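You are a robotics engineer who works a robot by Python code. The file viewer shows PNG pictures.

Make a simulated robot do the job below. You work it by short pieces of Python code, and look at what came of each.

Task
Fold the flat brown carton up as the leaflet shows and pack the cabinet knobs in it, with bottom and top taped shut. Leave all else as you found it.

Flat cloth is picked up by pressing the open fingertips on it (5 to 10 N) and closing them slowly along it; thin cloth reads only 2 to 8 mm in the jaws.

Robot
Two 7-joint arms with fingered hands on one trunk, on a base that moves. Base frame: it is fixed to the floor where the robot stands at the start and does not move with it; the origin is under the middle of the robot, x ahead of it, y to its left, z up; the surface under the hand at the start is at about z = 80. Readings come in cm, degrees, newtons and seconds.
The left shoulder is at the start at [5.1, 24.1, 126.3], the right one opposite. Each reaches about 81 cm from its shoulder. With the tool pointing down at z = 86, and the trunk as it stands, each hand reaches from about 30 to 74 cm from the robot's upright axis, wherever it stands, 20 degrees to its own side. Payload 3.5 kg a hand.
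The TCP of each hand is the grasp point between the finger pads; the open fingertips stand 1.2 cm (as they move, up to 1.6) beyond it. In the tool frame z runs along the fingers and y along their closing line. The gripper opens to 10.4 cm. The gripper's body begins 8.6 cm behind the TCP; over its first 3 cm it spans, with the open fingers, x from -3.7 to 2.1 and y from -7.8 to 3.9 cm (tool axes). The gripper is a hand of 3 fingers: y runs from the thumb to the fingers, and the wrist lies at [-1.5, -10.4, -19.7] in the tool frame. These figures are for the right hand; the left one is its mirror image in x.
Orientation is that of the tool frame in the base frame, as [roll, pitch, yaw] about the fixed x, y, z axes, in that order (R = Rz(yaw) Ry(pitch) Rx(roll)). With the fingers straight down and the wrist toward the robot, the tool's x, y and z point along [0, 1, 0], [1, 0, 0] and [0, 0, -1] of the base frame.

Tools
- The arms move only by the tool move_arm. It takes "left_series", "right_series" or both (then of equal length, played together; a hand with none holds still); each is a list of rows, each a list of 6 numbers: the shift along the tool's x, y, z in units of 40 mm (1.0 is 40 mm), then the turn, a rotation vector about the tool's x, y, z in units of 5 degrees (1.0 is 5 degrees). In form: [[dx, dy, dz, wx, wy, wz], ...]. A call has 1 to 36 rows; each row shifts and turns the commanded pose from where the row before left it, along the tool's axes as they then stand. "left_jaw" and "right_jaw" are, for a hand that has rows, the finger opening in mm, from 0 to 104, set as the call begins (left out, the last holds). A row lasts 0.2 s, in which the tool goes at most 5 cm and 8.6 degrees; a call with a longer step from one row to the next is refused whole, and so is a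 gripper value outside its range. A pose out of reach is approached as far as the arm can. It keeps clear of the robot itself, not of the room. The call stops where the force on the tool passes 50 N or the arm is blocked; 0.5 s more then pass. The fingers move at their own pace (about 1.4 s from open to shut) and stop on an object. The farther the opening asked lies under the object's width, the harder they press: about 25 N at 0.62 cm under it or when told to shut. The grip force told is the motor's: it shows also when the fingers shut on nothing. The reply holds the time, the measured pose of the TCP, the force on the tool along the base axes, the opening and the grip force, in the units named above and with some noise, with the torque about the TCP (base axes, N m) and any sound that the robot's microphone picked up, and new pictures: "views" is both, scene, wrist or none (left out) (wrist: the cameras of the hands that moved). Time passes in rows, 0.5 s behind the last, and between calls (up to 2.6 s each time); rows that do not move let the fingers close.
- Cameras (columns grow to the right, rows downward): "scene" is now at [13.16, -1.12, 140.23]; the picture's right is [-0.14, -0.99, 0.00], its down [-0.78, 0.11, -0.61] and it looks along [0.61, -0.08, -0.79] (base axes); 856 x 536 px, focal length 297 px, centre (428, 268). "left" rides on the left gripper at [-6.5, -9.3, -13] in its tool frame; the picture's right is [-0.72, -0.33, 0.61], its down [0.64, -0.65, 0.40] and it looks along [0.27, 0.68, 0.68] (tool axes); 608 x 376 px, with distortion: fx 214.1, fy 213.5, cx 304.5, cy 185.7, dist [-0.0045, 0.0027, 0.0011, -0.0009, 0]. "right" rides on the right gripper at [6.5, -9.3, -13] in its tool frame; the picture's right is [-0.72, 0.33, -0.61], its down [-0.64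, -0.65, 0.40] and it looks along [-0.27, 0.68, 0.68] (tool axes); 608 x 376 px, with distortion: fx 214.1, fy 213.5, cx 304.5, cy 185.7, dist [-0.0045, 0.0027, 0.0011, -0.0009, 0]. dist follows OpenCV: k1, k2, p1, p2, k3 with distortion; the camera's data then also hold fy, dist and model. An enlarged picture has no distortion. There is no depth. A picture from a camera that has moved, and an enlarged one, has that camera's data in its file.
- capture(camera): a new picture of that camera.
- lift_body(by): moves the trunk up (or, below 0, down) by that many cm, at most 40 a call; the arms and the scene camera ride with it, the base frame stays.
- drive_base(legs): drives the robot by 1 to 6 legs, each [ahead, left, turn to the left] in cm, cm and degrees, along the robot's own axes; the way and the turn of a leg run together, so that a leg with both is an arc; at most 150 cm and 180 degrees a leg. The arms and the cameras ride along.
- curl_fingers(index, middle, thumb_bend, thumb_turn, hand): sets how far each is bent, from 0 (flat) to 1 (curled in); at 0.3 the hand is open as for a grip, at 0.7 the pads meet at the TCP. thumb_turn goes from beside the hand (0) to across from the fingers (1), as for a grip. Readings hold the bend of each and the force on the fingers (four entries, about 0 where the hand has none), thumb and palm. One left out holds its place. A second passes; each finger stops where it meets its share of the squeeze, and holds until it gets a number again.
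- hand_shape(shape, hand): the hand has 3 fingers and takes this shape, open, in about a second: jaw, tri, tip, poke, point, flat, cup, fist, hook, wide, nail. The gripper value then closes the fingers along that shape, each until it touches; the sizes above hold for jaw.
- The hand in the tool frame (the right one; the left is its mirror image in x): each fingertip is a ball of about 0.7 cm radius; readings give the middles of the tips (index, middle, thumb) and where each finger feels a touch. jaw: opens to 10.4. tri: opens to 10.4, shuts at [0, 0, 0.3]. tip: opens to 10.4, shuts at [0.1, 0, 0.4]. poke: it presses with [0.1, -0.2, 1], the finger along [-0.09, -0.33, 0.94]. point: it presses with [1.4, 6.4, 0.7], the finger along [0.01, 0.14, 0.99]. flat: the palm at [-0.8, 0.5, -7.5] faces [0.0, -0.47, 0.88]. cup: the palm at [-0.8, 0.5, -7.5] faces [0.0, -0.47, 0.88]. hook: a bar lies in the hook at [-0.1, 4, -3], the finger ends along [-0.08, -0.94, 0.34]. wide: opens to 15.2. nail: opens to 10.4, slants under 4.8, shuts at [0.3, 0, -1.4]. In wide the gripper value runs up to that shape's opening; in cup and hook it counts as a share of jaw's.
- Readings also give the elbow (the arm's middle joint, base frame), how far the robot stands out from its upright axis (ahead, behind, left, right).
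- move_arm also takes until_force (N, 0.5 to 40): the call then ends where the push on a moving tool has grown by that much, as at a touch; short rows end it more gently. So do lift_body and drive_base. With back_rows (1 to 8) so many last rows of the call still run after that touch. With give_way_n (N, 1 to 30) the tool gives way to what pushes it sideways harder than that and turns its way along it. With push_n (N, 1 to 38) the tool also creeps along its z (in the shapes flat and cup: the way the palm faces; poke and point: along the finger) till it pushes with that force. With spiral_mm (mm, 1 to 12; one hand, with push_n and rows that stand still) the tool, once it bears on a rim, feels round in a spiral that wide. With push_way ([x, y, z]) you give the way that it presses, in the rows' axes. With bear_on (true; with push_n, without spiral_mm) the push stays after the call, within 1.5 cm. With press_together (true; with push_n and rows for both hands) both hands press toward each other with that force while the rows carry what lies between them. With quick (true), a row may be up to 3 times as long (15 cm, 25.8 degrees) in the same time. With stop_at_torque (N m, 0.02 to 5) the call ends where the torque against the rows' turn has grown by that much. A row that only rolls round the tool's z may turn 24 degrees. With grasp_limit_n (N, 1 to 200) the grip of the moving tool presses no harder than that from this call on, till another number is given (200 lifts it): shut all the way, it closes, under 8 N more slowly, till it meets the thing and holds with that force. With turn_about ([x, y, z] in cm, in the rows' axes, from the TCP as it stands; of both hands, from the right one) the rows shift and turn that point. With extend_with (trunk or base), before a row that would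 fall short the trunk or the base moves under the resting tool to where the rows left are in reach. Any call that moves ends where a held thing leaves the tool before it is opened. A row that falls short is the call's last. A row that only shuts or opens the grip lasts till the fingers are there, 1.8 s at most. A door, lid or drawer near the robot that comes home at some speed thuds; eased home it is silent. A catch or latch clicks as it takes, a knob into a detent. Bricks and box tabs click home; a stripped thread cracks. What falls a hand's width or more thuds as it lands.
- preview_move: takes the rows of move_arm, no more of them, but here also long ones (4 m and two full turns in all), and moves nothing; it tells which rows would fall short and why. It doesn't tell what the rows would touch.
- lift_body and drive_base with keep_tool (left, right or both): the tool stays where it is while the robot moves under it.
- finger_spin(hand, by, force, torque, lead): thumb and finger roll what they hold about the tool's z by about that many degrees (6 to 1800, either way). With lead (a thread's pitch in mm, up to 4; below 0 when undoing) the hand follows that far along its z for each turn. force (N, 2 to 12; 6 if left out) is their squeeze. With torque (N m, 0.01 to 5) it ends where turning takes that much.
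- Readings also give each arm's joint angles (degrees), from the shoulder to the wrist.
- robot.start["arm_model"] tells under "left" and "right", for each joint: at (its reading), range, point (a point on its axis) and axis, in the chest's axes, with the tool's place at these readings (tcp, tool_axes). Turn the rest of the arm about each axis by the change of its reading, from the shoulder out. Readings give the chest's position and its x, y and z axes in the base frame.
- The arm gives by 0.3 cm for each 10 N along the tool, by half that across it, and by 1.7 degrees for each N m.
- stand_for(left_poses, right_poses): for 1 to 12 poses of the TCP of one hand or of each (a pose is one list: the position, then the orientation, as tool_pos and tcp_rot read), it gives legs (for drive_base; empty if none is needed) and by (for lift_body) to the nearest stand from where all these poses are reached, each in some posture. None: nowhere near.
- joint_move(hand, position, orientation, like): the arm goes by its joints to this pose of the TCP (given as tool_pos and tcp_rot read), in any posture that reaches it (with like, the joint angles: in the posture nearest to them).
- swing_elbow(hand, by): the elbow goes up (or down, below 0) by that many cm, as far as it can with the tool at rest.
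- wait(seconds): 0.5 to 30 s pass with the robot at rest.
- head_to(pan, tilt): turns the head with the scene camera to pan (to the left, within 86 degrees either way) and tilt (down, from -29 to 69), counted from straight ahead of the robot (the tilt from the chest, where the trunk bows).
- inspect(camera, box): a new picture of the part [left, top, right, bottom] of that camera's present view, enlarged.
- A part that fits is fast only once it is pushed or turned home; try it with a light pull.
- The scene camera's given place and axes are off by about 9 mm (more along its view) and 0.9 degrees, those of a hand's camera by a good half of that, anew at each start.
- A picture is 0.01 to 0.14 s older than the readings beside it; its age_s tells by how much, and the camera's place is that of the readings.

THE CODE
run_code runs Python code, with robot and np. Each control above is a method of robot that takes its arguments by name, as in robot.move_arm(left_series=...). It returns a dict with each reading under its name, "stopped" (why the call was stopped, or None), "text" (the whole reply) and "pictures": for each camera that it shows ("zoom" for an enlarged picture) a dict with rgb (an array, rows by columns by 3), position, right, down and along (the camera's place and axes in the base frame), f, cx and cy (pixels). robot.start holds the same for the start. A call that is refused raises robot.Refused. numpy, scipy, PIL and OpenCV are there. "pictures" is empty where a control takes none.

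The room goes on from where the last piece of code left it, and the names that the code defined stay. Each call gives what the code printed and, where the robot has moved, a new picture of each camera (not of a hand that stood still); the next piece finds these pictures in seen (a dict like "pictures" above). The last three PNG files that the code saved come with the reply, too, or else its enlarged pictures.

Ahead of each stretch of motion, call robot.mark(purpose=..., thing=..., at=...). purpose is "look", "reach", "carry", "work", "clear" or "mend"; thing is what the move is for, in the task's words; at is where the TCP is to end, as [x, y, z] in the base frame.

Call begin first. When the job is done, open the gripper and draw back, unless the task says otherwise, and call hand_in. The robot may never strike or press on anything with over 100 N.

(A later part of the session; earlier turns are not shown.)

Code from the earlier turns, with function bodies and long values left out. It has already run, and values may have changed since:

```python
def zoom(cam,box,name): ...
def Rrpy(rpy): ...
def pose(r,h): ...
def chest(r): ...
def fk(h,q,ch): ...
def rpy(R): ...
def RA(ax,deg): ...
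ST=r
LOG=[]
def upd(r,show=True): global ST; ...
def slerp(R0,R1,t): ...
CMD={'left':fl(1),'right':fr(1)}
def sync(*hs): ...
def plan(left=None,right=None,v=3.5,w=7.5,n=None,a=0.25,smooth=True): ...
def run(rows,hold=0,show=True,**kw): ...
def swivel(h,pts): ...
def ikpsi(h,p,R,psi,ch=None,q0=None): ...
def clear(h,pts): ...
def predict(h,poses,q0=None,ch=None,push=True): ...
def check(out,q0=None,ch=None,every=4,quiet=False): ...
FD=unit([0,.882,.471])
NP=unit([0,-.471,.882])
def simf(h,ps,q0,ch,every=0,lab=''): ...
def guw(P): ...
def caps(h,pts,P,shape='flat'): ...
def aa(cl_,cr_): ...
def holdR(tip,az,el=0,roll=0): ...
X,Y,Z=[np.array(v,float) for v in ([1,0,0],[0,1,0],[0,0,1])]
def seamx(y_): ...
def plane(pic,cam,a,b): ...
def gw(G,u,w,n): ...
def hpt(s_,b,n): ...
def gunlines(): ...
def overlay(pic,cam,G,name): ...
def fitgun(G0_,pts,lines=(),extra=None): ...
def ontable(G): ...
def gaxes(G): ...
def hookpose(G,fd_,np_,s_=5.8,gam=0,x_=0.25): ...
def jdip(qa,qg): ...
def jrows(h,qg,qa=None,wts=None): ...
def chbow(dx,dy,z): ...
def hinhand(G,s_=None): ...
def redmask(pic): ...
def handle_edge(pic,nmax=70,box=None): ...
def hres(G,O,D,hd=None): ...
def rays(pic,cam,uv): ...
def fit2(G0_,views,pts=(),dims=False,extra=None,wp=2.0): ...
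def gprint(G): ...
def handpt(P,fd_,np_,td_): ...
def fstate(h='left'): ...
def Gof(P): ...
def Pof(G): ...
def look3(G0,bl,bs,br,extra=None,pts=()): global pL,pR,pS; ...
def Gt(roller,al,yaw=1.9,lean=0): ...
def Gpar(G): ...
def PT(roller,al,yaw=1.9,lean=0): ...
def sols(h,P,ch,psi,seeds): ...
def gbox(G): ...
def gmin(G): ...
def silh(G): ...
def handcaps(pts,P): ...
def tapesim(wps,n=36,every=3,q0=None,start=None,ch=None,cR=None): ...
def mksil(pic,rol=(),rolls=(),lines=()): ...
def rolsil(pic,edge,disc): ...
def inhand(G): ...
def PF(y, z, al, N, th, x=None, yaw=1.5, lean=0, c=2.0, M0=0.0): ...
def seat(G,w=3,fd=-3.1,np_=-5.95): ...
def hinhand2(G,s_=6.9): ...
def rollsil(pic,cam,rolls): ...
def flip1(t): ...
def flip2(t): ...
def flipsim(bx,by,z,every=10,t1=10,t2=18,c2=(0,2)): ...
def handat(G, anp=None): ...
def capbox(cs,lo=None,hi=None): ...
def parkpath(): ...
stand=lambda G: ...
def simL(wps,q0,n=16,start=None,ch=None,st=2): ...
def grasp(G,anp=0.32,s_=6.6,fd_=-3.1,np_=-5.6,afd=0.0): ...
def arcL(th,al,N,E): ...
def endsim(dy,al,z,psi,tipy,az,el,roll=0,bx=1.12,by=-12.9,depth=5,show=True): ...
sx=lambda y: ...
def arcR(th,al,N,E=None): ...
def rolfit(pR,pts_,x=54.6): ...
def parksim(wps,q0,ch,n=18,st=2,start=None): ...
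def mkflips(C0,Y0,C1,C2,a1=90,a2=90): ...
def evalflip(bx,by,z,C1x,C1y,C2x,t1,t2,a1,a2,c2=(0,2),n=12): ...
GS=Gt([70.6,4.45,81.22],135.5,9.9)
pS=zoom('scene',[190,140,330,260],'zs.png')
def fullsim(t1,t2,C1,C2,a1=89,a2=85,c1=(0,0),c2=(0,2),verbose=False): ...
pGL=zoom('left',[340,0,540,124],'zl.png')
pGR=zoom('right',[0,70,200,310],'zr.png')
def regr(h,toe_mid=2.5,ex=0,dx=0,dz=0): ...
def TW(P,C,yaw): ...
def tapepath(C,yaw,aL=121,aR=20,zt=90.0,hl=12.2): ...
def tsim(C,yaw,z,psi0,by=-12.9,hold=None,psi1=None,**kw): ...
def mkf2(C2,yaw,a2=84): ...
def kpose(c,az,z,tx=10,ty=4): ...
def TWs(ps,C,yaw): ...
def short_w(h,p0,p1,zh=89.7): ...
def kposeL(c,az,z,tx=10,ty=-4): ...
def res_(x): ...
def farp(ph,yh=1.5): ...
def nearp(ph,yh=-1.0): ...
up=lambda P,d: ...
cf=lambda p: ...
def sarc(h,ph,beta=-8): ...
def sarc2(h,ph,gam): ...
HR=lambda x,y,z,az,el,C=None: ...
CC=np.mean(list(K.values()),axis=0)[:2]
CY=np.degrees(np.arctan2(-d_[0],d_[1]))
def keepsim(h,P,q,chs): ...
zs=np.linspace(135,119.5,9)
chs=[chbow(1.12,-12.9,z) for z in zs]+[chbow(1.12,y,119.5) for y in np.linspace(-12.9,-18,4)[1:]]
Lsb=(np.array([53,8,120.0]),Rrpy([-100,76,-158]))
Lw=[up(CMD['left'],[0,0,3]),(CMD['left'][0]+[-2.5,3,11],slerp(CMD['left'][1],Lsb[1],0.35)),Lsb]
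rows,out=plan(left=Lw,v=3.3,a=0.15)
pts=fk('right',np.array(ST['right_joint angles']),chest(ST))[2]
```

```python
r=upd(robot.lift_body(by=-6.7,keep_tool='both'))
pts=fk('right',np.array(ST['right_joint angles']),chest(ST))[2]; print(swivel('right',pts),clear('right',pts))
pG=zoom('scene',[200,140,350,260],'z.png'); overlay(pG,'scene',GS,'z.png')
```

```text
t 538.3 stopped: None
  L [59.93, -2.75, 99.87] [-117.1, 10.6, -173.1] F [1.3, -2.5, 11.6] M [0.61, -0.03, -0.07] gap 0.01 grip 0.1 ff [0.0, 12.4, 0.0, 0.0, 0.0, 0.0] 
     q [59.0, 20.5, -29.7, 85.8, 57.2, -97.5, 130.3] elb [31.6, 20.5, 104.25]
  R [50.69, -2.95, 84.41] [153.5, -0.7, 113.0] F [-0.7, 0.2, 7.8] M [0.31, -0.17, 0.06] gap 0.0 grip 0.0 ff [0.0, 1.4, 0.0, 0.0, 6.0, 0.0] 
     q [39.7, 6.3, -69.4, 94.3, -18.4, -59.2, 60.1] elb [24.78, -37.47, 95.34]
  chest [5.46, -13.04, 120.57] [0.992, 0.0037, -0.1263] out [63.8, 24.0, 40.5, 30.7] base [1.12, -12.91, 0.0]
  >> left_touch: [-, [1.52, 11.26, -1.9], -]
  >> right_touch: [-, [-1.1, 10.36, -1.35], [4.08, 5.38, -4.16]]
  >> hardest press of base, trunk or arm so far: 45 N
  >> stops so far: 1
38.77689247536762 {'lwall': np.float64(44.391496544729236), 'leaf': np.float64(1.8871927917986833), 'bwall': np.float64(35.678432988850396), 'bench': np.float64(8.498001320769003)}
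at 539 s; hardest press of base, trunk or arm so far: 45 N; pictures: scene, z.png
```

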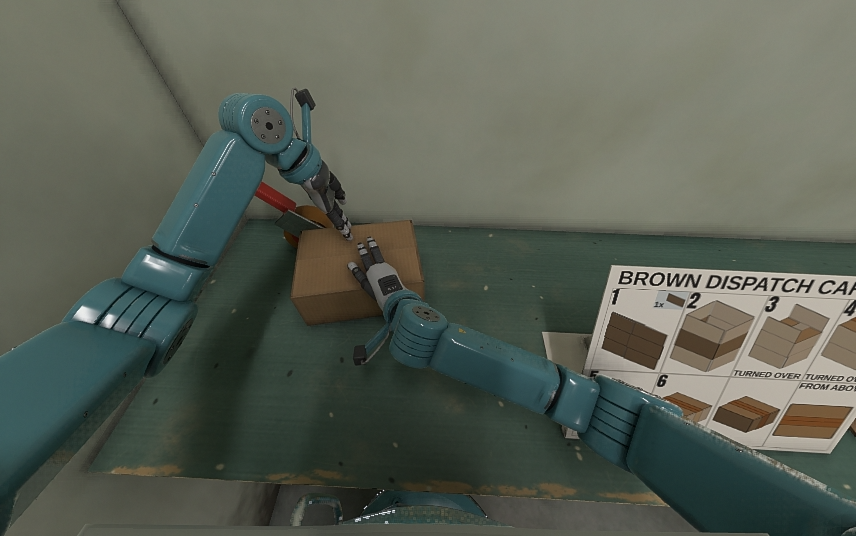

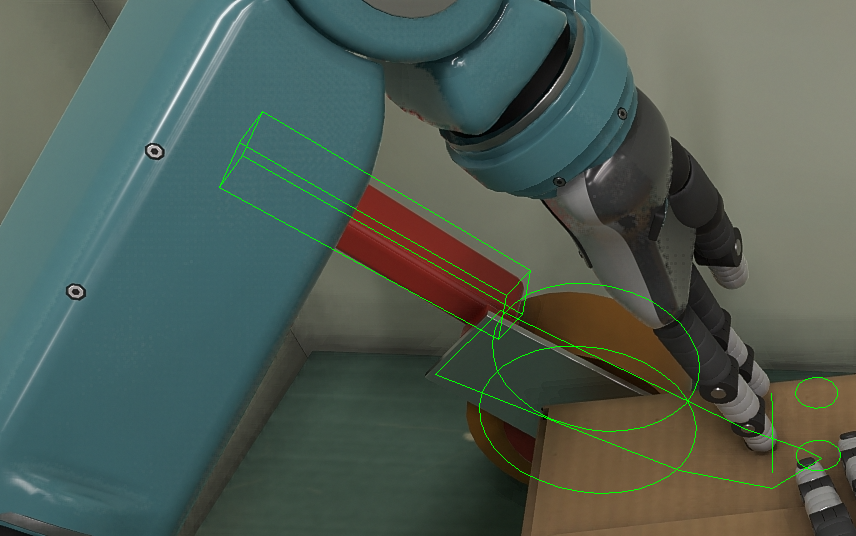

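```python
f2=rollsil(pGR,'right',[((110,134),5.5),((60,150),5.5),((10,190),5.5)])
f3=rollsil(pG,'scene',[((468,405),.5),((485,448),.5),((520,478),.5),((570,284),5.5),((625,298),5.5)])
Gn=fit2(GS,[(pS,'scene',None),(pG,'scene',None)],pts=[(pG,'scene',(489,311),(18.11,.34,0)),(pG,'scene',(427,377),(18.67,5.91,0)),(pGR,'right',(33,344),(18.11,.34,0)),(pGL,'left',(337,272),(0,0,.5)),(pGL,'left',(475,147),(0,0,5.7))],extra=lambda G:stand(G)+f2(G)+f3(G),wp=1.5)
print(Gpar(Gn),Gpar(GS),np.round(f2(Gn),2),np.round(f3(Gn),2)); print(gw(Gn,*hpt(6.5,0,2.8)),gw(GS,*hpt(6.5,0,2.8)),gw(Gn,*hpt(12.9,0,2.8)),gw(GS,*hpt(12.9,0,2.8)))
overlay(pS,'scene',Gn,'zs.png'); overlay(pGR,'right',Gn,'zr.png'); overlay(pGL,'left',Gn,'zl.png')
```

```text
n [70, 70] rms [0.16, 0.2] dims 
(array([69.27,  4.52, 81.26]), np.float64(135.3), np.float64(6.5), np.float64(0.4)) (array([70.6 ,  4.45, 81.22]), np.float64(135.5), np.float64(9.9), np.float64(-0.0)) [-0.28 -0.39 -0.51] [ 0.1  -0.12 -0.13  0.35  0.07]
[67.18 22.08 96.77] [67.35 21.9  96.66] [ 66.74  26.25 101.61] [ 66.63  26.05 101.48]
at 539 s; hardest press of base, trunk or arm so far: 45 N; pictures: zs.png, zr.png, zl.png
```

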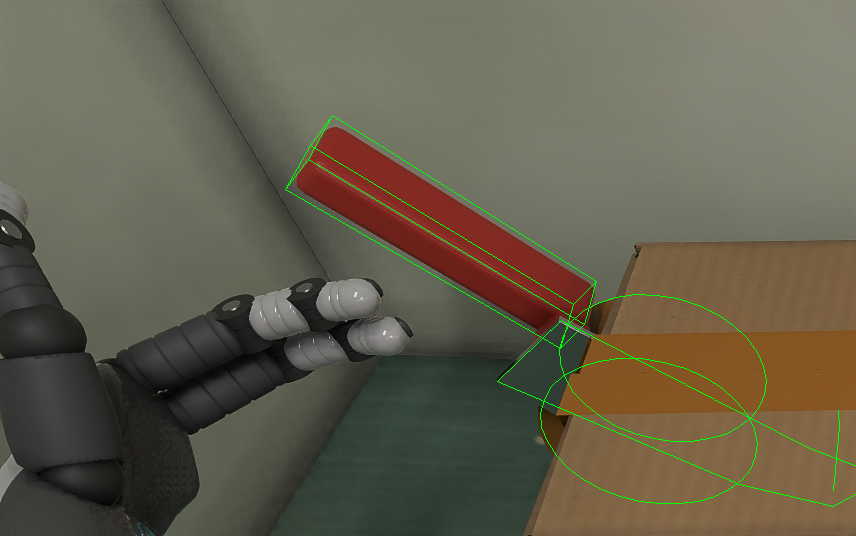

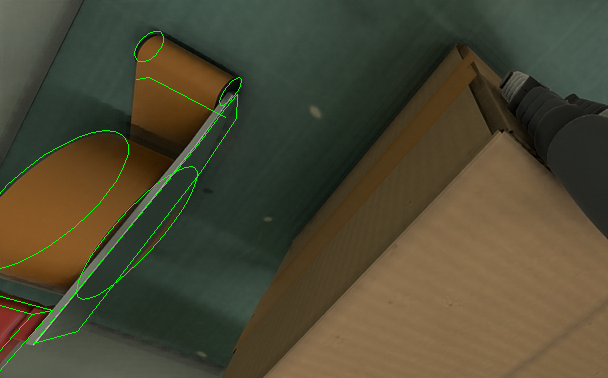

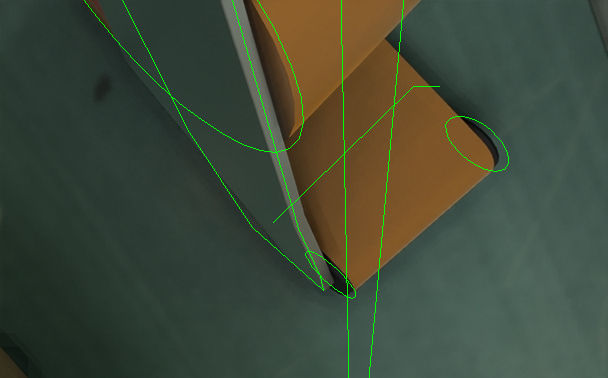

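```python
GS=Gt([69.27,4.52,81.22],135.5,6.5)
gcaps=[('handle',gw(GS,*hpt(0,0,2.8)),gw(GS,*hpt(12,0,2.8)),2.0),('plate',gw(GS,0,0,0),gw(GS,18,.3,0),.4),('plate2',gw(GS,6,5,0),gw(GS,18.7,5.9,0),.4),('plate3',gw(GS,18,.3,0),gw(GS,18.7,5.9,0),.4),('roll',gw(GS,11,5.05,3),gw(GS,11,5.05,3),5.9)]
BLO=np.array([45.3,-11.5,80]); BHI=np.array([64,14.8,90.6])
def yawP(P,d,c=None): c=P[0] if c is None else c; return (c+RA(Z,d)@(P[0]-c),RA(Z,d)@P[1])
Pe=yawP(grasp(GS,0.03,15.1,-3.2,-5.4),3); print(Pe[0],rpy(Pe[1]))
Lsb=(np.array([54,6,106.0]),Rrpy([-105,78,-165]))
Lw=[up(CMD['left'],[0,0,2.5]),(CMD['left'][0]+[-3,3,5],slerp(CMD['left'][1],Lsb[1],0.4)),Lsb]
rows,out=plan(left=Lw,v=3.3,a=0.15); res=check(out,every=3)
cRn=caps('right',fk('right',np.array(ST['right_joint angles']),chest(ST))[2],pose(ST,'right'),'flat')
print([('%.1f'%aa(caps('left',x[3],P),cRn)[0]) for x,P in zip(res['left'],out['left'])],[capbox(caps('left',x[3],P))[0] for x,P in zip(res['left'],out['left'])])
Wg=[(np.array([62,19.5,110]),RA(Z,6)@slerp(Lsb[1],Pe[1],0.6)),(Pe[0]+[-3,1.2,1.5],RA(Z,2)@Pe[1]),Pe,grasp(GS,0.15,13,-3.1,-5.1),grasp(GS,0.34,10.6,-3.1,-4.8),grasp(GS,0.33,7.2,-3.15,-4.95),grasp(GS,0.31,6.6,-3.2,-5.45)]
q=simL(Wg,res['left'][-1][0],n=24,start=Lsb,st=2)
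```

```text
[ 70.05  24.18 106.81] [-28.1   47.18 -80.5 ]
l 2 [ 58.9  -1.5 103.5] [ 55  26 -27 100  54 -94 132] psi 37 elb [ 29.6  22.9 103.6] wr [ 48.9  10.4 119.6] 
l 5 [ 56.3   1.5 104.8] [ 40  35 -22 120  45 -77 127] psi 41 elb [ 23.1  27.6 100.5] wr [ 41.1  13.2 116.2] 
l 8 [ 54.6   4.4 105.8] [ 21  41 -15 127  33 -51 119] psi 46 elb [15.6 30.4 98.5] wr [ 36.3  16.2 110.9] 
l 10 [ 54.   6. 106.] [ 13  42 -11 127  29 -35 114] psi 47 elb [12.3 30.9 98. ] wr [ 35.1  17.9 107.7] 
left min clearance {'lwall': 2.3, 'leaf': 43.0, 'bwall': 17.7, 'bench': 11.9} max err 0.0 0.0
['1.6', '2.9', '4.2', '5.5', '6.8', '8.2', '9.7', '11.2', '12.7', '13.9', '14.0'] [1.0, 2.6, 3.6, 4.5, 5.5, 6.5, 7.6, 8.8, 10.0, 11.1, 11.6]
   [ 55.4   8.9 107.5] [ 12  43  -8 123  32 -31 116] psi 48 elb [12. 31. 98.] wr [ 36.   20.  107.6] lw 2.0 h 12.8 palm (12.4, 'hand')
   [ 56.9  11.7 108.6] [ 13  42  -5 120  34 -26 117] psi 47 elb [12. 31. 98.] wr [ 37.1  21.9 107.2] lw 2.0 h 10.7 palm (13.1, 'hand')
   [ 58.5  14.3 109.4] [ 14  41  -4 115  36 -21 117] psi 46 elb [13. 31. 98.] wr [ 38.3  23.5 106.5] lw 2.3 h 8.7 palm (13.7, 'hand')
   [ 60.2  16.9 109.8] [ 15  40  -3 110  37 -17 118] psi 44 elb [13. 30. 98.] wr [ 39.7  24.8 105.6] lw 2.8 h 6.8 palm (14.2, 'hand')
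   [ 61.9  19.3 110. ] [ 18  38  -3 104  38 -12 118] psi 42 elb [14. 30. 97.] wr [ 41.2  26.  104.5] lw 3.4 h 5.1 palm (13.6, 'wr')
   [ 63.5  22.  109.7] [ 21  41  -8  95  44  -2 120] psi 47 elb [16. 31. 99.] wr [ 43.1  27.9 102.7] lw 2.2 h 3.4 palm (13.4, 'wr')
   [ 65.3  24.6 109. ] [ 27  45 -18  85  48  10 125] psi 54 elb [ 17.  32. 101.] wr [ 45.3  29.6 100.5] lw 1.2 h 2.3 palm (13.2, 'wr')
   [ 67.8  25.2 108. ] [ 36  44 -27  74  47  19 132] psi 58 elb [ 20.  31. 102.] wr [48.1 29.7 98.4] lw 1.8 h 0.7 palm (12.2, 'wr')
   [ 70.   23.9 106.3] [ 43  41 -37  63  44  26 140] psi 61 elb [ 23.  29. 102.] wr [50.6 28.8 96.4] lw 3.1 h -2.2 hand (10.6, 'wr')
   [ 70.   23.3 105. ] [ 44  38 -39  58  45  32 146] psi 60 elb [ 24.  28. 102.] wr [50.9 27.4 94.1] lw 4.5 h -2.3 hand (8.5, 'wr')
   [ 70.1  22.8 103.8] [ 43  33 -38  55  48  35 148] psi 57 elb [ 24.  26. 101.] wr [51.2 25.4 92.2] lw 6.3 h -2.3 hand (6.1, 'wr')
   [ 70.6  19.8 101.4] [ 44  29 -40  50  46  38 146] psi 55 elb [ 25.  24. 100.] wr [51.6 22.8 89.9] lw 8.5 h -2.7 hand (3.4, 'wr')
at 539 s; hardest press of base, trunk or arm so far: 45 N; pictures: none, as the robot has not moved
```

```python
for psi in (8,18):
    q0=ikpsi('left',*CMD['left'],psi); print('psi',psi,np.round(q0[0]),np.round(q0[3][3],1))
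    q1=simf('left',out['left'],q0[0],None)
    q=simL(Wg,q1,n=24,start=Lsb,st=3)
```

```text
psi 8 [  53.    4.   -7.   86.   34. -111.  117.] [ 30.9  12.8 101.3]
     l [ 54.   6. 106.] [ 11  24   0 127  40 -46  90] psi 27 elb [11.9 23.6 93.1] wr [ 35.1  17.9 107.7] {'benc': 7.1} 
   [ 56.2  10.3 108.1] [ 12  25   5 122  45 -40  90] psi 27 elb [12. 24. 93.] wr [ 36.5  21.  107.5] lw 9.0 h 11.7 palm (12.7, 'hand')
   [ 58.5  14.3 109.4] [ 14  25   7 115  51 -34  89] psi 26 elb [13. 24. 94.] wr [ 38.3  23.5 106.5] lw 9.0 h 8.7 palm (13.7, 'hand')
   [ 61.   18.1 110. ] [ 17  25   8 107  56 -26  87] psi 25 elb [15. 24. 94.] wr [ 40.4  25.4 105. ] lw 7.1 h 6.0 palm (14.0, 'wr')
   [ 63.5  22.  109.7] [ 20  32   2  95  79 -12  76] psi 34 elb [16. 27. 96.] wr [ 43.1  27.9 102.7] lw 4.5 h 3.4 palm (13.4, 'wr')
   [ 66.4  25.3 108.6] [ 28  20  12  80 109 -23  39] psi 15 elb [20. 22. 95.] wr [46.5 29.8 99.4] lw 2.4 h 1.6 palm (12.0, 'fore')
   [ 70.   23.9 106.3] [ 38  13  17  63 115 -32  25] psi 2 elb [25. 19. 97.] wr [50.6 28.8 96.4] lw 3.2 h -2.2 hand (8.4, 'fore')
   [ 70.1  23.1 104.5] [ 38   9  18  57 128 -35  20] psi -2 elb [25. 17. 96.] wr [51.1 26.4 93.2] lw 5.6 h -2.3 hand (5.5, 'fore')
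   [ 70.6  19.8 101.4] [ 39   7  14  50 141 -36   7] psi -2 elb [25. 15. 96.] wr [51.6 22.8 89.9] lw 9.2 h -2.7 hand (2.0, 'fore')
psi 18 [  54.   10.  -15.   86.   43. -107.  122.] [ 31.   15.7 102. ]
     l [ 54.   6. 106.] [ 11  28  -2 127  38 -44  95] psi 31 elb [11.9 25.2 93.9] wr [ 35.1  17.9 107.7] {'lwal': 8.0, 'benc': 7.9} 
   [ 56.2  10.3 108.1] [ 12  29   3 122  44 -37  95] psi 31 elb [12. 26. 94.] wr [ 36.5  21.  107.5] lw 7.4 h 11.7 palm (12.7, 'hand')
   [ 58.5  14.3 109.4] [ 14  29   5 115  49 -31  94] psi 30 elb [13. 26. 94.] wr [ 38.3  23.5 106.5] lw 7.4 h 8.7 palm (13.7, 'hand')
   [ 61.   18.1 110. ] [ 17  28   5 107  54 -23  93] psi 29 elb [14. 26. 95.] wr [ 40.4  25.4 105. ] lw 7.1 h 6.0 palm (14.0, 'wr')
   [ 63.5  22.  109.7] [21 38 -5 95 74 -5 86] psi 42 elb [16. 29. 98.] wr [ 43.1  27.9 102.7] lw 3.6 h 3.4 palm (13.4, 'wr')
   [ 66.4  25.3 108.6] [ 36  51 -35  80  69  22 116] psi 68 elb [ 19.  33. 104.] wr [46.5 29.8 99.4] lw -0.6 h 1.6 palm (12.8, 'wr')
   [ 70.   23.9 106.3] [ 48  44 -49  63  59  30 133] psi 71 elb [ 24.  31. 104.] wr [50.6 28.8 96.4] lw 2.0 h -2.2 hand (10.6, 'wr')
   [ 70.1  23.1 104.5] [ 48  39 -50  57  60  37 142] psi 69 elb [ 25.  28. 103.] wr [51.1 26.5 93.2] lw 4.2 h -2.3 hand (7.3, 'wr')
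   [ 70.6  19.8 101.4] [ 48  32 -51  50  59  41 142] psi 65 elb [ 26.  25. 101.] wr [51.6 22.8 89.9] lw 7.4 h -2.7 hand (3.4, 'wr')
at 539 s; hardest press of base, trunk or arm so far: 45 N; pictures: none, as the robot has not moved
```

```python
r=upd(robot.swing_elbow(hand='left',by=-3.0),False); print(r['left_elbow'],r['left_joint angles'])
res=check(out,quiet=True)
r=run(rows,show=False); print(r['stopped'],r['left_elbow'],r['left_joint angles'],r['right_finger forces'],r['right_ft_force'])
r=upd(robot.curl_fingers(hand='left',index=0.68,middle=0.68,thumb_bend=0.85,thumb_turn=0.03)); fstate()
pG=zoom('scene',[200,140,440,340],'z.png'); overlay(pG,'scene',GS,'z.png')
```

```text
[31.25, 15.15, 101.85] [54.3, 8.6, -13.5, 85.9, 41.2, -108.2, 121.1]
left min clearance {'lwall': 7.9, 'leaf': 43.0, 'bwall': 17.7, 'bench': 7.8} max err 0.0 0.0
None [11.86, 25.63, 93.89] [10.9, 28.7, -2.1, 126.4, 38.5, -42.6, 95.3] [1.7, 2.5, 0.0, 0.0, 4.3, 0.0] [-2.2, -1.3, 9.2]
t 543.6 stopped: None
  L [54.08, 5.98, 105.8] [-101.3, 77.7, -161.5] F [0.9, -0.9, 0.3] M [-0.01, -0.02, 0.0] gap 6.51 grip 0.1 ff [0.0, 0.0, 0.0, 0.0, 0.0, 0.1] 
     q [10.9, 28.6, -2.1, 126.4, 38.5, -42.8, 95.5] elb [11.86, 25.63, 93.89]
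  R [50.93, -2.86, 84.57] [153.2, -0.7, 113.2] F [0.0, -0.7, 7.7] M [0.29, -0.37, 0.1] gap 9.58 grip 0.0 ff [1.7, 2.4, 0.0, 0.0, 4.4, 0.0] 
     q [39.8, 6.4, -69.4, 94.7, -18.6, -59.3, 60.0] elb [24.53, -37.66, 95.18]
  chest [5.63, -12.88, 120.41] [0.9917, 0.0037, -0.1285] out [59.4, 24.0, 45.3, 30.7] base [1.12, -12.91, 0.0]
  >> left_mean force: [-0.22, -0.05, -0.21]
  >> right_mean force: [-0.83, -0.7, 8.34]
  >> right_touch: [[1.16, 9.26, -1.9], [-1.11, 10.29, -1.44], [3.89, 5.38, -4.26]]
  >> hardest press of base, trunk or arm so far: 45 N
  >> stops so far: 1
bend [0.36, 0.35, 0.96, 0.21] fd [4.6 4.7 0.7] np [-1.8 -1.6 -6.1] x [-1.01  1.31 -6.51] ff [0.0, 0.0, 0.0, 0.0, 0.0, 0.1]
at 544 s; hardest press of base, trunk or arm so far: 45 N; pictures: scene, right, left, z.png
```

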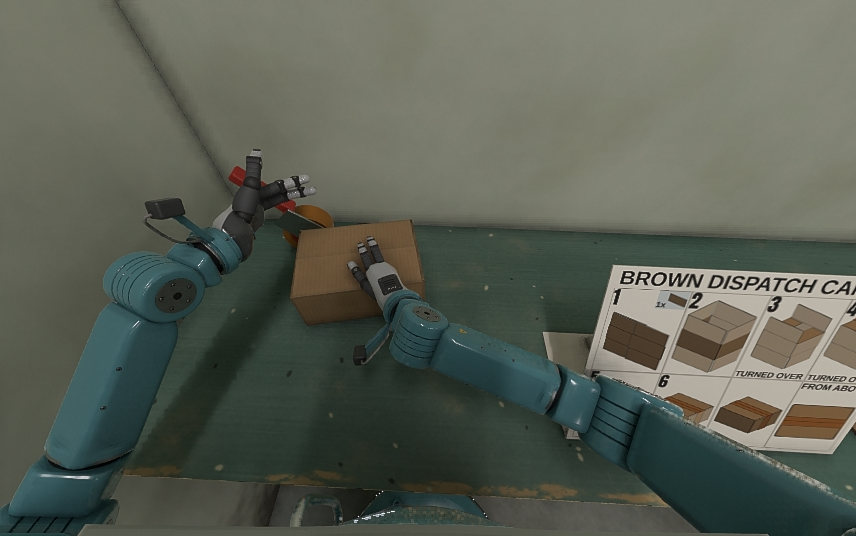

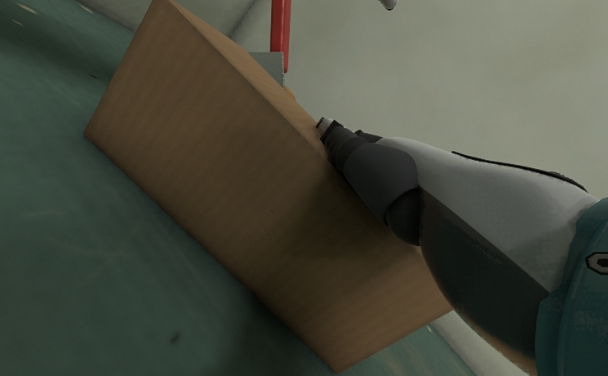

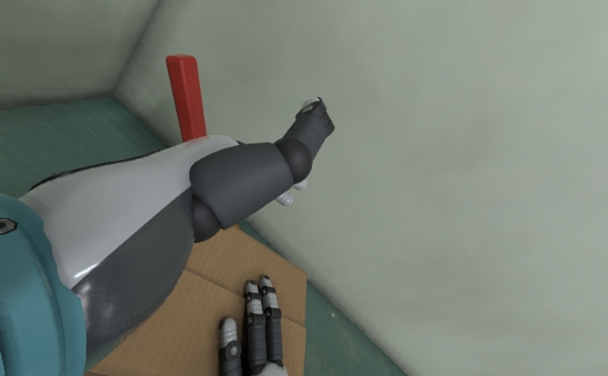

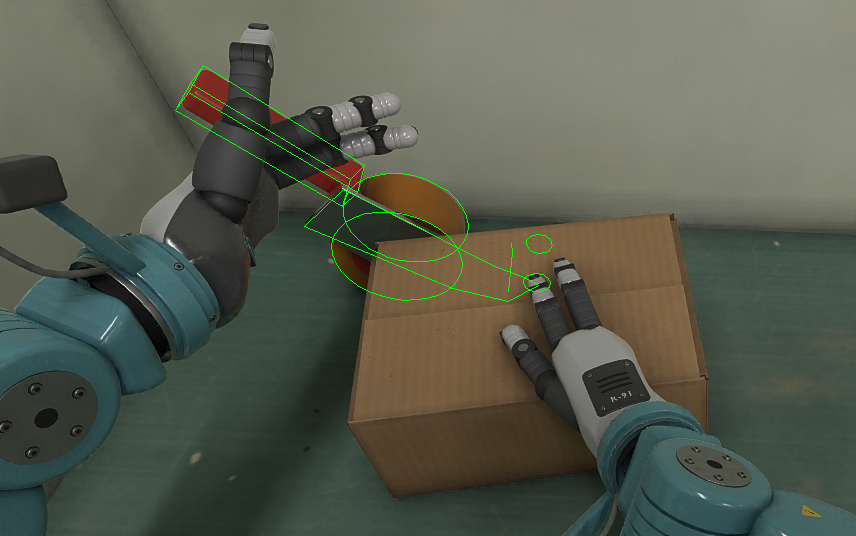

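```python
pL=zoom('left',[120,40,280,160],'zl.png')
Gn=fit2(GS,[(pS,'scene',None),(pL,'left',None)],pts=[(pGR,'right',(33,344),(18.11,.34,0)),(pGL,'left',(337,272),(0,0,.5)),(pGL,'left',(475,147),(0,0,5.7))],extra=lambda G:stand(G),wp=1.0)
print(Gpar(Gn)); print([np.round(gw(G_,*hpt(s_,0,2.8)),2) for s_ in (6.5,12.9) for G_ in (Gn,GS)])
overlay(pL,'left',Gn,'zl.png')
for psi in (5,15):
    q0=ikpsi('left',*CMD['left'],psi); print('psi',psi,np.round(q0[0]),np.round(q0[3][3],1))
    Wg=[(np.array([62,18.5,109.5]),RA(Z,8)@slerp(Lsb[1],Pe[1],0.6)),(Pe[0]+[-3,0.6,1.2],RA(Z,3)@Pe[1]),Pe,grasp(GS,0.15,13,-3.1,-5.1),grasp(GS,0.34,10.6,-3.1,-4.8),grasp(GS,0.33,7.2,-3.15,-4.95),grasp(GS,0.31,6.6,-3.2,-5.45)]
    q=simL(Wg,q0[0],n=24,start=CMD['left'],st=3)
```

```text
n [70, 70] rms [0.16, 0.07] dims 
(array([69.36,  4.47, 81.23]), np.float64(135.8), np.float64(6.1), np.float64(0.4))
[array([67.37, 22.18, 96.58]), array([67.06, 22.13, 96.66]), array([ 66.95,  26.39, 101.38]), array([ 66.59,  26.31, 101.48])]
psi 5 [ 13.   6.  11. 127.  42. -60.  72.] [13.2 14.8 90.6]
   [ 56.2   9.9 107.9] [ 14  12  11 122  46 -50  78] psi 11 elb [14. 18. 91.] wr [ 36.5  20.3 107.1] lw 12.3 h 11.9 palm (12.4, 'hand')
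   [ 58.6  13.6 109. ] [ 16  12  14 116  49 -42  79] psi 10 elb [15. 18. 92.] wr [ 38.2  22.3 106. ] lw 10.3 h 8.8 palm (13.0, 'hand')
   [ 61.1  17.3 109.5] [ 19  12  15 109  53 -34  78] psi 9 elb [16. 18. 92.] wr [ 40.3  23.9 104.5] lw 8.6 h 5.9 palm (12.7, 'fore')
   [ 63.6  21.3 109.3] [ 22  17  13  97  71 -24  70] psi 14 elb [17. 20. 93.] wr [ 43.1  26.6 102.1] lw 5.8 h 3.0 palm (11.9, 'fore')
   [ 66.4  24.7 108.2] [ 28  15  16  82 101 -24  43] psi 8 elb [20. 20. 94.] wr [46.4 28.8 99. ] lw 3.4 h 1.0 palm (10.8, 'fore')
   [ 70.   23.9 106.3] [ 38  11  20  64 111 -34  27] psi -2 elb [25. 18. 96.] wr [50.6 28.8 96.4] lw 3.2 h -2.2 hand (8.1, 'fore')
   [ 70.1  23.1 104.5] [ 38   9  18  58 127 -34  21] psi -2 elb [25. 17. 96.] wr [51.1 26.4 93.2] lw 5.6 h -2.3 hand (5.4, 'fore')
   [ 70.6  19.8 101.4] [ 38   7  14  52 140 -36   8] psi -2 elb [25. 15. 96.] wr [51.6 22.8 89.9] lw 9.2 h -2.7 hand (2.0, 'fore')
psi 15 [ 12.  14.   6. 127.  41. -54.  80.] [12.5 18.9 91.3]
   [ 56.2   9.9 107.9] [ 13  13  10 122  46 -48  80] psi 13 elb [13. 19. 91.] wr [ 36.5  20.3 107.1] lw 12.3 h 11.9 palm (12.4, 'hand')
   [ 58.6  13.6 109. ] [ 16  12  13 116  49 -42  79] psi 11 elb [15. 18. 92.] wr [ 38.2  22.3 106. ] lw 10.3 h 8.8 palm (13.0, 'hand')
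   [ 61.1  17.3 109.5] [ 19  12  15 109  53 -34  78] psi 9 elb [16. 18. 92.] wr [ 40.3  23.9 104.5] lw 8.6 h 5.9 palm (12.7, 'fore')
   [ 63.6  21.3 109.3] [ 22  17  13  97  71 -24  70] psi 14 elb [17. 20. 93.] wr [ 43.1  26.6 102.1] lw 5.8 h 3.0 palm (11.9, 'fore')
   [ 66.4  24.7 108.2] [ 28  15  16  82 101 -24  43] psi 8 elb [20. 20. 94.] wr [46.4 28.8 99. ] lw 3.4 h 1.0 palm (10.8, 'fore')
   [ 70.   23.9 106.3] [ 38  11  20  64 111 -34  27] psi -2 elb [25. 18. 96.] wr [50.6 28.8 96.4] lw 3.2 h -2.2 hand (8.1, 'fore')
   [ 70.1  23.1 104.5] [ 38   9  18  58 127 -34  21] psi -2 elb [25. 17. 96.] wr [51.1 26.4 93.2] lw 5.6 h -2.3 hand (5.4, 'fore')
   [ 70.6  19.8 101.4] [ 38   7  14  52 140 -36   8] psi -2 elb [25. 15. 96.] wr [51.6 22.8 89.9] lw 9.2 h -2.7 hand (2.0, 'fore')
at 544 s; hardest press of base, trunk or arm so far: 45 N; pictures: zl.png
```

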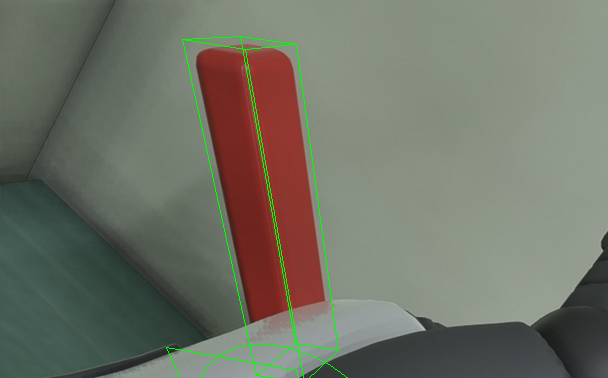

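```python
GS=Gn; Pe=yawP(grasp(GS,0.03,15.1,-3.2,-5.4),3.5)
for yw,ym in ((8,18.5),(12,17.5)):
    Wa=[(np.array([62,ym,109.5]),RA(Z,yw)@slerp(Lsb[1],Pe[1],0.6)),(Pe[0]+[-3,0.6,1.2],RA(Z,4)@Pe[1]),Pe]
    q=simL(Wa,None,n=16,start=CMD['left'],st=2); print()
```

```text
[ 55.6   8.9 107.4] [ 11  28   1 124  40 -40  96] psi 30 elb [12. 25. 94.] wr [ 36.   19.7 107.4] lw 7.8 h 13.0 palm (12.2, 'hand')
   [ 57.3  11.7 108.5] [ 12  27   3 120  42 -35  97] psi 29 elb [13. 25. 94.] wr [ 37.1  21.3 106.7] lw 8.2 h 10.8 palm (12.7, 'hand')
   [ 59.   14.4 109.1] [ 14  25   5 115  44 -30  97] psi 27 elb [13. 24. 94.] wr [ 38.5  22.6 105.8] lw 8.7 h 8.7 palm (13.1, 'hand')
   [ 60.9  17.  109.5] [ 16  24   6 110  45 -25  97] psi 25 elb [14. 24. 93.] wr [ 40.1  23.7 104.6] lw 8.8 h 6.5 palm (12.8, 'wr')
   [ 62.8  19.7 109.4] [ 19  26   4 102  51 -17  96] psi 27 elb [16. 24. 94.] wr [ 42.   25.2 103.1] lw 7.2 h 4.3 palm (12.0, 'wr')
   [ 64.7  22.9 108.9] [23 38 -8 92 68  1 95] psi 43 elb [17. 29. 98.] wr [ 44.3  27.5 101. ] lw 3.6 h 2.3 palm (11.9, 'wr')
   [ 67.   24.8 108. ] [ 33  46 -28  80  70  19 110] psi 60 elb [ 19.  32. 101.] wr [47.  28.5 98.7] lw 1.0 h 0.8 palm (11.3, 'wr')
   [ 70.4  24.3 106.7] [ 47  45 -46  64  58  27 131] psi 68 elb [ 24.  31. 104.] wr [50.8 29.1 97.2] lw 1.7 h -2.0 hand (11.2, 'wr')

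   [ 55.7   8.5 107.4] [ 11  26   1 125  37 -40  97] psi 28 elb [12. 24. 93.] wr [ 35.9  19.  107.3] lw 8.6 h 13.3 palm (12.2, 'hand')
   [ 57.4  11.  108.5] [ 13  23   3 121  36 -36  98] psi 25 elb [13. 23. 93.] wr [ 37.   19.9 106.6] lw 9.9 h 11.3 palm (12.5, 'hand')
   [ 59.2  13.6 109.1] [ 14  20   5 117  36 -32  99] psi 21 elb [14. 22. 92.] wr [ 38.3  20.8 105.7] lw 11.3 h 9.1 palm (12.6, 'hand')
   [ 61.1  16.2 109.5] [ 16  17   7 112  35 -27 100] psi 17 elb [15. 20. 92.] wr [ 39.9  21.5 104.5] lw 11.0 h 7.0 palm (11.8, 'wr')
   [ 62.9  19.1 109.4] [ 19  19   7 104  41 -19 100] psi 19 elb [16. 21. 93.] wr [ 41.9  23.3 103.1] lw 9.1 h 4.5 palm (10.9, 'wr')
   [ 64.8  22.6 108.9] [ 22  31  -3  93  57  -4 100] psi 35 elb [17. 27. 96.] wr [ 44.2  26.6 101. ] lw 5.7 h 2.3 palm (11.2, 'wr')
   [ 67.   24.8 108. ] [ 31  43 -23  80  64  16 112] psi 55 elb [ 19.  31. 100.] wr [46.9 28.4 98.8] lw 1.8 h 0.8 palm (11.3, 'wr')
   [ 70.4  24.3 106.7] [ 46  44 -43  64  55  26 132] psi 66 elb [ 24.  31. 103.] wr [50.8 29.1 97.2] lw 1.9 h -2.0 hand (11.2, 'wr')
at 544 s; hardest press of base, trunk or arm so far: 45 N; pictures: none, as the robot has not moved
```

```python
r=upd(robot.swing_elbow(hand='left',by=-3.0),False); print(r['left_elbow'],r['left_joint angles']); fstate()
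Wa=[(np.array([62,18.3,109.5]),RA(Z,8)@slerp(Lsb[1],Pe[1],0.6)),(Pe[0]+[-3.2,0.6,1.2],RA(Z,3)@Pe[1]),(Pe[0]+[-1.6,0.6,0.8],RA(Z,1)@Pe[1])]
rows,out=plan(left=Wa,v=2.6,a=0.2); res=check(out,every=3)
if min(clear('left',x[3])['lwall'] for x in res['left'])>2.5 and res['left'][-1][0][5]<0:
    r=run(rows); fstate()
    pG=zoom('scene',[170,110,330,260],'z.png'); overlay(pG,'scene',GS,'z.png'); inhand(GS)
```

```text
[12.48, 19.0, 91.28] [11.4, 14.3, 6.2, 126.3, 42.6, -52.7, 79.7]
bend [0.69, 0.68, 0.93, 0.09] fd [1.  1.1 0.3] np [-0.1 -0.1 -6. ] x [-0.65  1.1  -6.85] ff [0.0, 0.1, 0.0, 0.1, 0.1, 0.1]
l 2 [ 56.3   9.9 107.9] [ 13  13  10 122  45 -48  80] psi 13 elb [13.4 18.6 91.4] wr [ 36.5  20.3 107.1] 
l 5 [ 59.9  15.4 109.3] [ 17  11  14 113  50 -38  79] psi 9 elb [15.3 17.9 91.7] wr [ 39.3  22.9 105.3] 
l 8 [ 63.7  21.2 109.2] [ 22  17  13  97  70 -23  71] psi 14 elb [17.2 20.5 93.1] wr [ 43.1  26.4 102.1] 
l 11 [ 68.   24.9 107.7] [ 32  14  17  75 106 -27  36] psi 5 elb [22.2 19.2 94.9] wr [48.2 29.1 98.2] 
l 12 [ 68.8  24.9 107.5] [ 34  13  18  71 107 -29  34] psi 4 elb [23.2 19.1 95.5] wr [49.1 29.4 98. ] 
left min clearance {'lwall': 2.7, 'leaf': 48.7, 'bwall': 23.2, 'bench': 5.3} max err 0.0 0.0
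t 547.8 stopped: None
  L [68.97, 24.93, 106.9] [-28.6, 46.2, -80.0] F [-0.6, 0.2, -0.1] M [0.03, 0.0, -0.01] gap 7.17 grip 0.0 ff [0.0, 0.1, 0.1, 0.0, 0.0, 0.0] 
     q [35.2, 12.5, 19.0, 69.3, 108.3, -30.6, 31.7] elb [23.31, 18.8, 95.61]
  R [50.94, -2.82, 84.47] [153.2, -0.6, 113.1] F [-1.9, 0.2, 7.4] M [0.23, -0.42, 0.02] gap 0.0 grip 0.1 ff [1.9, 2.3, 0.0, 0.1, 3.9, 0.0] 
     q [39.8, 6.3, -69.5, 94.7, -18.8, -59.5, 60.0] elb [24.77, -37.5, 94.94]
  chest [5.63, -12.88, 120.41] [0.9917, 0.0037, -0.1285] out [70.9, 24.0, 47.9, 30.7] base [1.12, -12.91, 0.0]
  >> right_touch: [[1.09, 8.23, -3.03], [-1.1, 10.26, -1.39], [3.51, 5.45, -4.03]]
  >> left joints allow a turn about the tool's z of: [50.0, -80.0]
  >> hardest press of base, trunk or arm so far: 45 N
  >> stops so far: 1
bend [0.69, 0.68, 0.93, 0.08] fd [1.1 1.1 0.3] np [-0.2 -0.1 -6. ] x [-0.61  1.1  -6.85] ff [0.0, 0.1, 0.1, 0.0, 0.0, 0.0]
2 [-2.23 -5.61 13.62] 6.4 [-2.01 -5.41  9.23] 12 [-1.73 -5.17  3.64] a [ 0.05  0.04 -1.  ] b [ 0.05 -1.   -0.04] n [1.   0.05 0.05]
at 548 s; hardest press of base, trunk or arm so far: 45 N; pictures: scene, right, left, z.png
```

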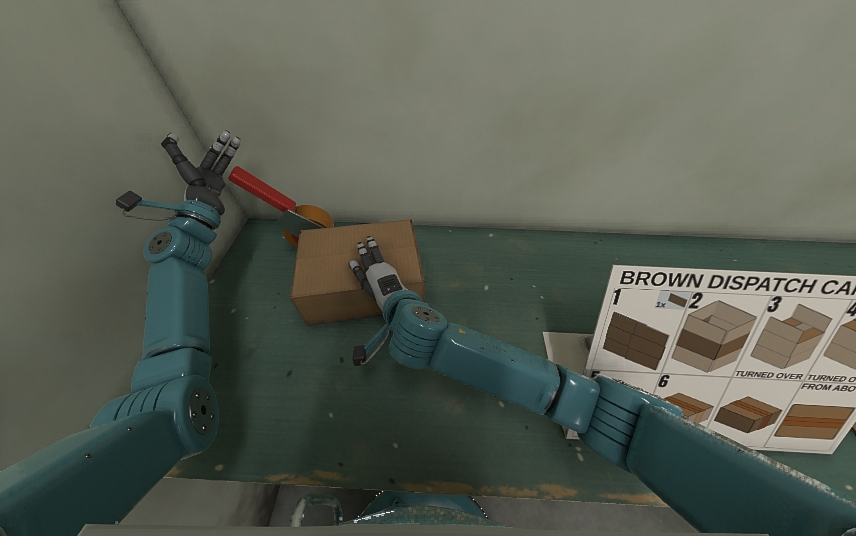

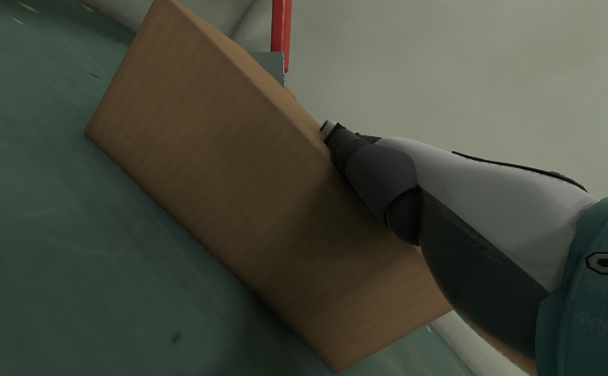

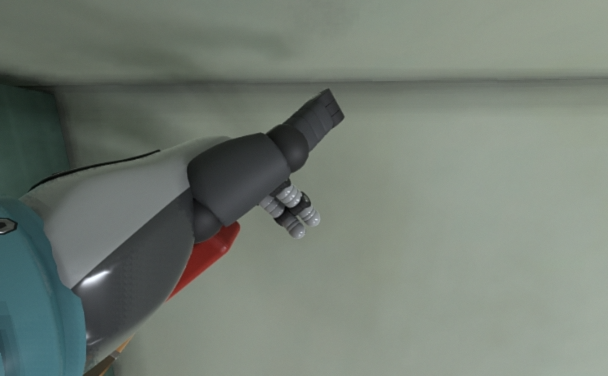

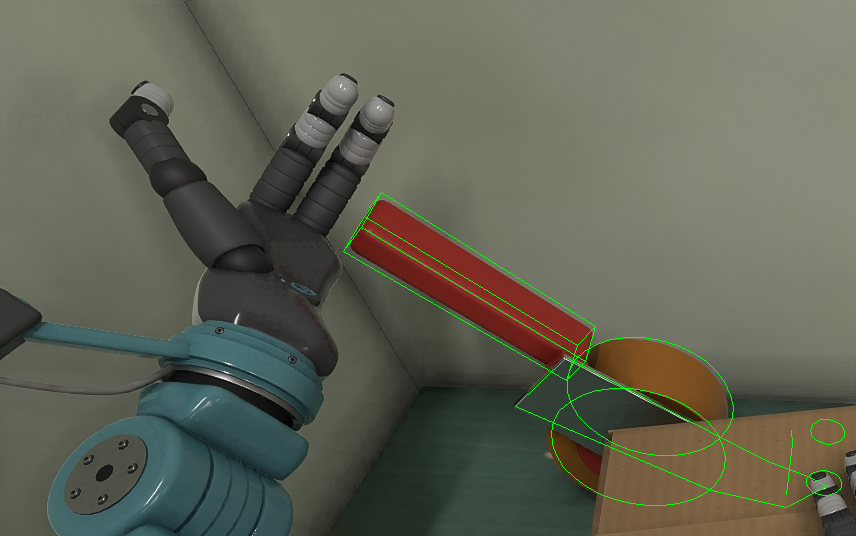

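```python
for i in (149,150,151,152,153,155,157,159,162):
    F_=np.array(LOG[i]['left_fingertips']); print(i,LOG[i]['left_bend'],'fd',np.round(F_@FD,1),'np',np.round(F_@NP,1),'x',F_[:,0],LOG[i]['left_finger forces'])
pL=zoom('left',[80,170,300,376],'zl.png')
Gn=fit2(GS,[(pG,'scene',None),(pL,'left',None)],pts=[(pGR,'right',(33,344),(18.11,.34,0)),(pGL,'left',(337,272),(0,0,.5)),(pGL,'left',(475,147),(0,0,5.7))],extra=lambda G:stand(G),wp=1.0)
print(Gpar(Gn)); inhand(Gn); overlay(pL,'left',GS,'zl.png')
```

```text
149 [0.68, 0.68, 1.0, 0.09] fd [1.  1.1 1.2] np [-0.2 -0.1 -6.6] x [-0.6   1.11 -4.97] [0.0, 0.1, 0.0, 0.0, 0.0, 0.1]
150 [0.68, 0.68, 1.0, 0.27] fd [1.  1.1 1.2] np [-0.2 -0.1 -6.1] x [-0.6   1.11 -3.73] [0.0, 0.0, 0.0, 0.0, 0.0, 0.0]
151 [0.68, 0.68, 0.8, 0.09] fd [1.  1.1 0.1] np [-0.2 -0.1 -5.8] x [-0.6   1.11 -6.77] [0.1, 0.0, 0.0, 0.1, 0.0, 0.0]
152 [0.68, 0.68, 0.87, 0.06] fd [ 1.   1.1 -0.2] np [-0.2 -0.1 -6.2] x [-0.6   1.11 -7.53] [0.0, 0.1, 0.1, 0.0, 0.1, 0.0]
153 [0.68, 0.68, 0.87, 0.06] fd [ 1.   1.1 -0.2] np [-0.2 -0.1 -6.2] x [-0.6   1.11 -7.53] [0.0, 0.0, 0.0, 0.0, 0.3, 0.1]
155 [0.87, 0.93, 0.88, 0.06] fd [-3.1 -3.6 -0.1] np [-2.  -3.2 -6.3] x [-0.39  1.01 -7.4 ] [0.1, 0.0, 0.0, 0.0, 0.1, 0.2]
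157 [0.96, 0.98, 0.84, 0.04] fd [-3.3 -3.4 -0.4] np [-3.9 -4.4 -6.5] x [-0.36  0.97 -7.49] [11.0, 9.4, 0.0, 0.0, 3.9, 8.3]
159 [0.96, 1.0, 0.86, 0.03] fd [-3.3 -3.4 -0.3] np [-4.  -4.5 -6.6] x [-0.56  0.85 -7.61] [18.3, 21.9, 0.1, 0.1, 11.8, 17.3]
162 [0.96, 1.0, 0.89, 0.04] fd [-3.3 -3.4 -0.3] np [-4.  -4.5 -7.7] x [-0.56  0.93 -7.67] [19.0, 19.7, 0.0, 0.0, 10.0, 22.6]
n [70, 70] rms [0.15, 0.43] dims 
(array([69.35,  4.5 , 81.23]), np.float64(135.6), np.float64(5.9), np.float64(0.1))
2 [-2.26 -5.58 13.58] 6.4 [-2.06 -5.37  9.19] 12 [-1.79 -5.11  3.61] a [ 0.05  0.05 -1.  ] b [ 0.06 -1.   -0.04] n [1.   0.06 0.05]
at 548 s; hardest press of base, trunk or arm so far: 45 N; pictures: zl.png
```

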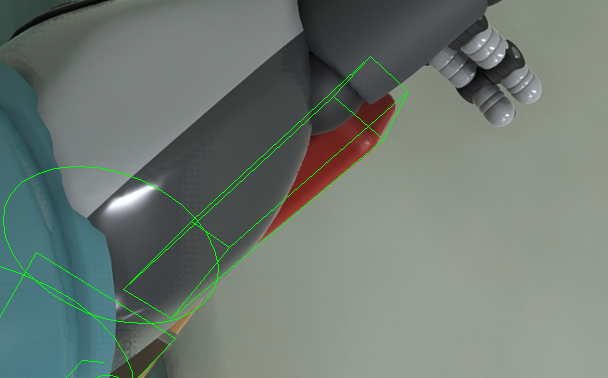

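```python
sync('left'); GS=Gn
Wg=[yawP(grasp(GS,0.03,15.5,-3.2,-5.3),2),grasp(GS,0.15,13,-3.1,-5.1),grasp(GS,0.34,10.6,-3.1,-4.8),grasp(GS,0.33,7.2,-3.15,-4.95),grasp(GS,0.31,6.6,-3.2,-5.45)]
rows,out=plan(left=Wg,v=1.3,w=4,a=0.15); res=check(out,every=4)
print([capbox(caps('left',x[3],P)[:5]) for x,P in zip(res['left'],out['left'])][-3:])
r=run(rows,until_force=3.0); fstate(); inhand(GS)
pG=zoom('scene',[170,110,330,260],'z.png'); overlay(pG,'scene',GS,'z.png')
```

```text
l 3 [ 70.3  24.  106.4] [ 39  11  20  62 112 -36  28] psi -2 elb [25.3 18.2 96.6] wr [51.  29.2 96.4] 
l 7 [ 70.3  23.2 104.7] [ 38  11  16  58 128 -34  21] psi 1 elb [25.1 17.7 96.3] wr [51.3 27.1 93.6] 
l 11 [ 70.5  21.8 102.5] [ 38  11  11  52 145 -34  10] psi 4 elb [25.1 17.3 96.3] wr [51.6 24.7 90.8] 
l 14 [ 70.8  19.8 101.4] [ 38  12   4  50 156 -34   0] psi 9 elb [25.2 17.5 96.3] wr [51.9 22.9 89.9] 
left min clearance {'lwall': 2.1, 'leaf': 47.3, 'bwall': 20.2, 'bench': 3.7} max err 0.0 0.0
[(3.1, 'fore'), (2.7, 'fore'), (2.7, 'fore')]
t 552.6 stopped: None
  L [70.6, 19.71, 101.55] [-28.1, 30.7, -84.1] F [0.7, -0.5, 0.2] M [-0.03, -0.05, -0.03] gap 7.47 grip 1.0 ff [0.0, 0.0, 0.0, 0.1, 0.5, 0.0] 
     q [41.4, 0.6, 29.0, 51.2, 119.4, -41.7, 15.7] elb [26.4, 12.77, 96.66]
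  R [50.95, -2.83, 84.44] [153.4, -0.6, 113.2] F [-1.6, 1.2, 8.1] M [0.23, -0.4, 0.01] gap 9.6 grip 0.0 ff [1.2, 2.3, 0.0, 0.0, 4.5, 0.1] 
     q [39.9, 6.3, -69.5, 94.6, -18.5, -59.5, 59.9] elb [24.77, -37.5, 94.94]
  chest [5.64, -12.87, 120.41] [0.9917, 0.0037, -0.1286] out [72.9, 24.0, 42.9, 30.7] base [1.12, -12.91, 0.0]
  >> left_touch: [-, -, [-3.66, -1.73, -6.82]]
  >> right_touch: [[1.18, 9.31, -1.87], [-1.09, 10.23, -1.43], [3.47, 5.54, -4.06]]
  >> left joints allow a turn about the tool's z of: [30.0, -60.0]
  >> hardest press of base, trunk or arm so far: 45 N
  >> stops so far: 1
bend [0.69, 0.68, 0.88, 0.08] fd [ 1.1  1.1 -0.1] np [-0.2 -0.1 -6. ] x [-0.61  1.1  -7.37] ff [0.0, 0.0, 0.0, 0.1, 0.5, 0.0]
  touch fd,np,x [None, None, [-4.7, -5.2, -3.66]]
2 [-3.01 -7.04  4.4 ] 6.4 [-3.   -5.68  0.21] 12 [-3.   -3.94 -5.11] a [ 0.    0.31 -0.95] b [-0.   -0.95 -0.31] n [ 1. -0. -0.]
at 553 s; hardest press of base, trunk or arm so far: 45 N; pictures: scene, right, left, z.png
```

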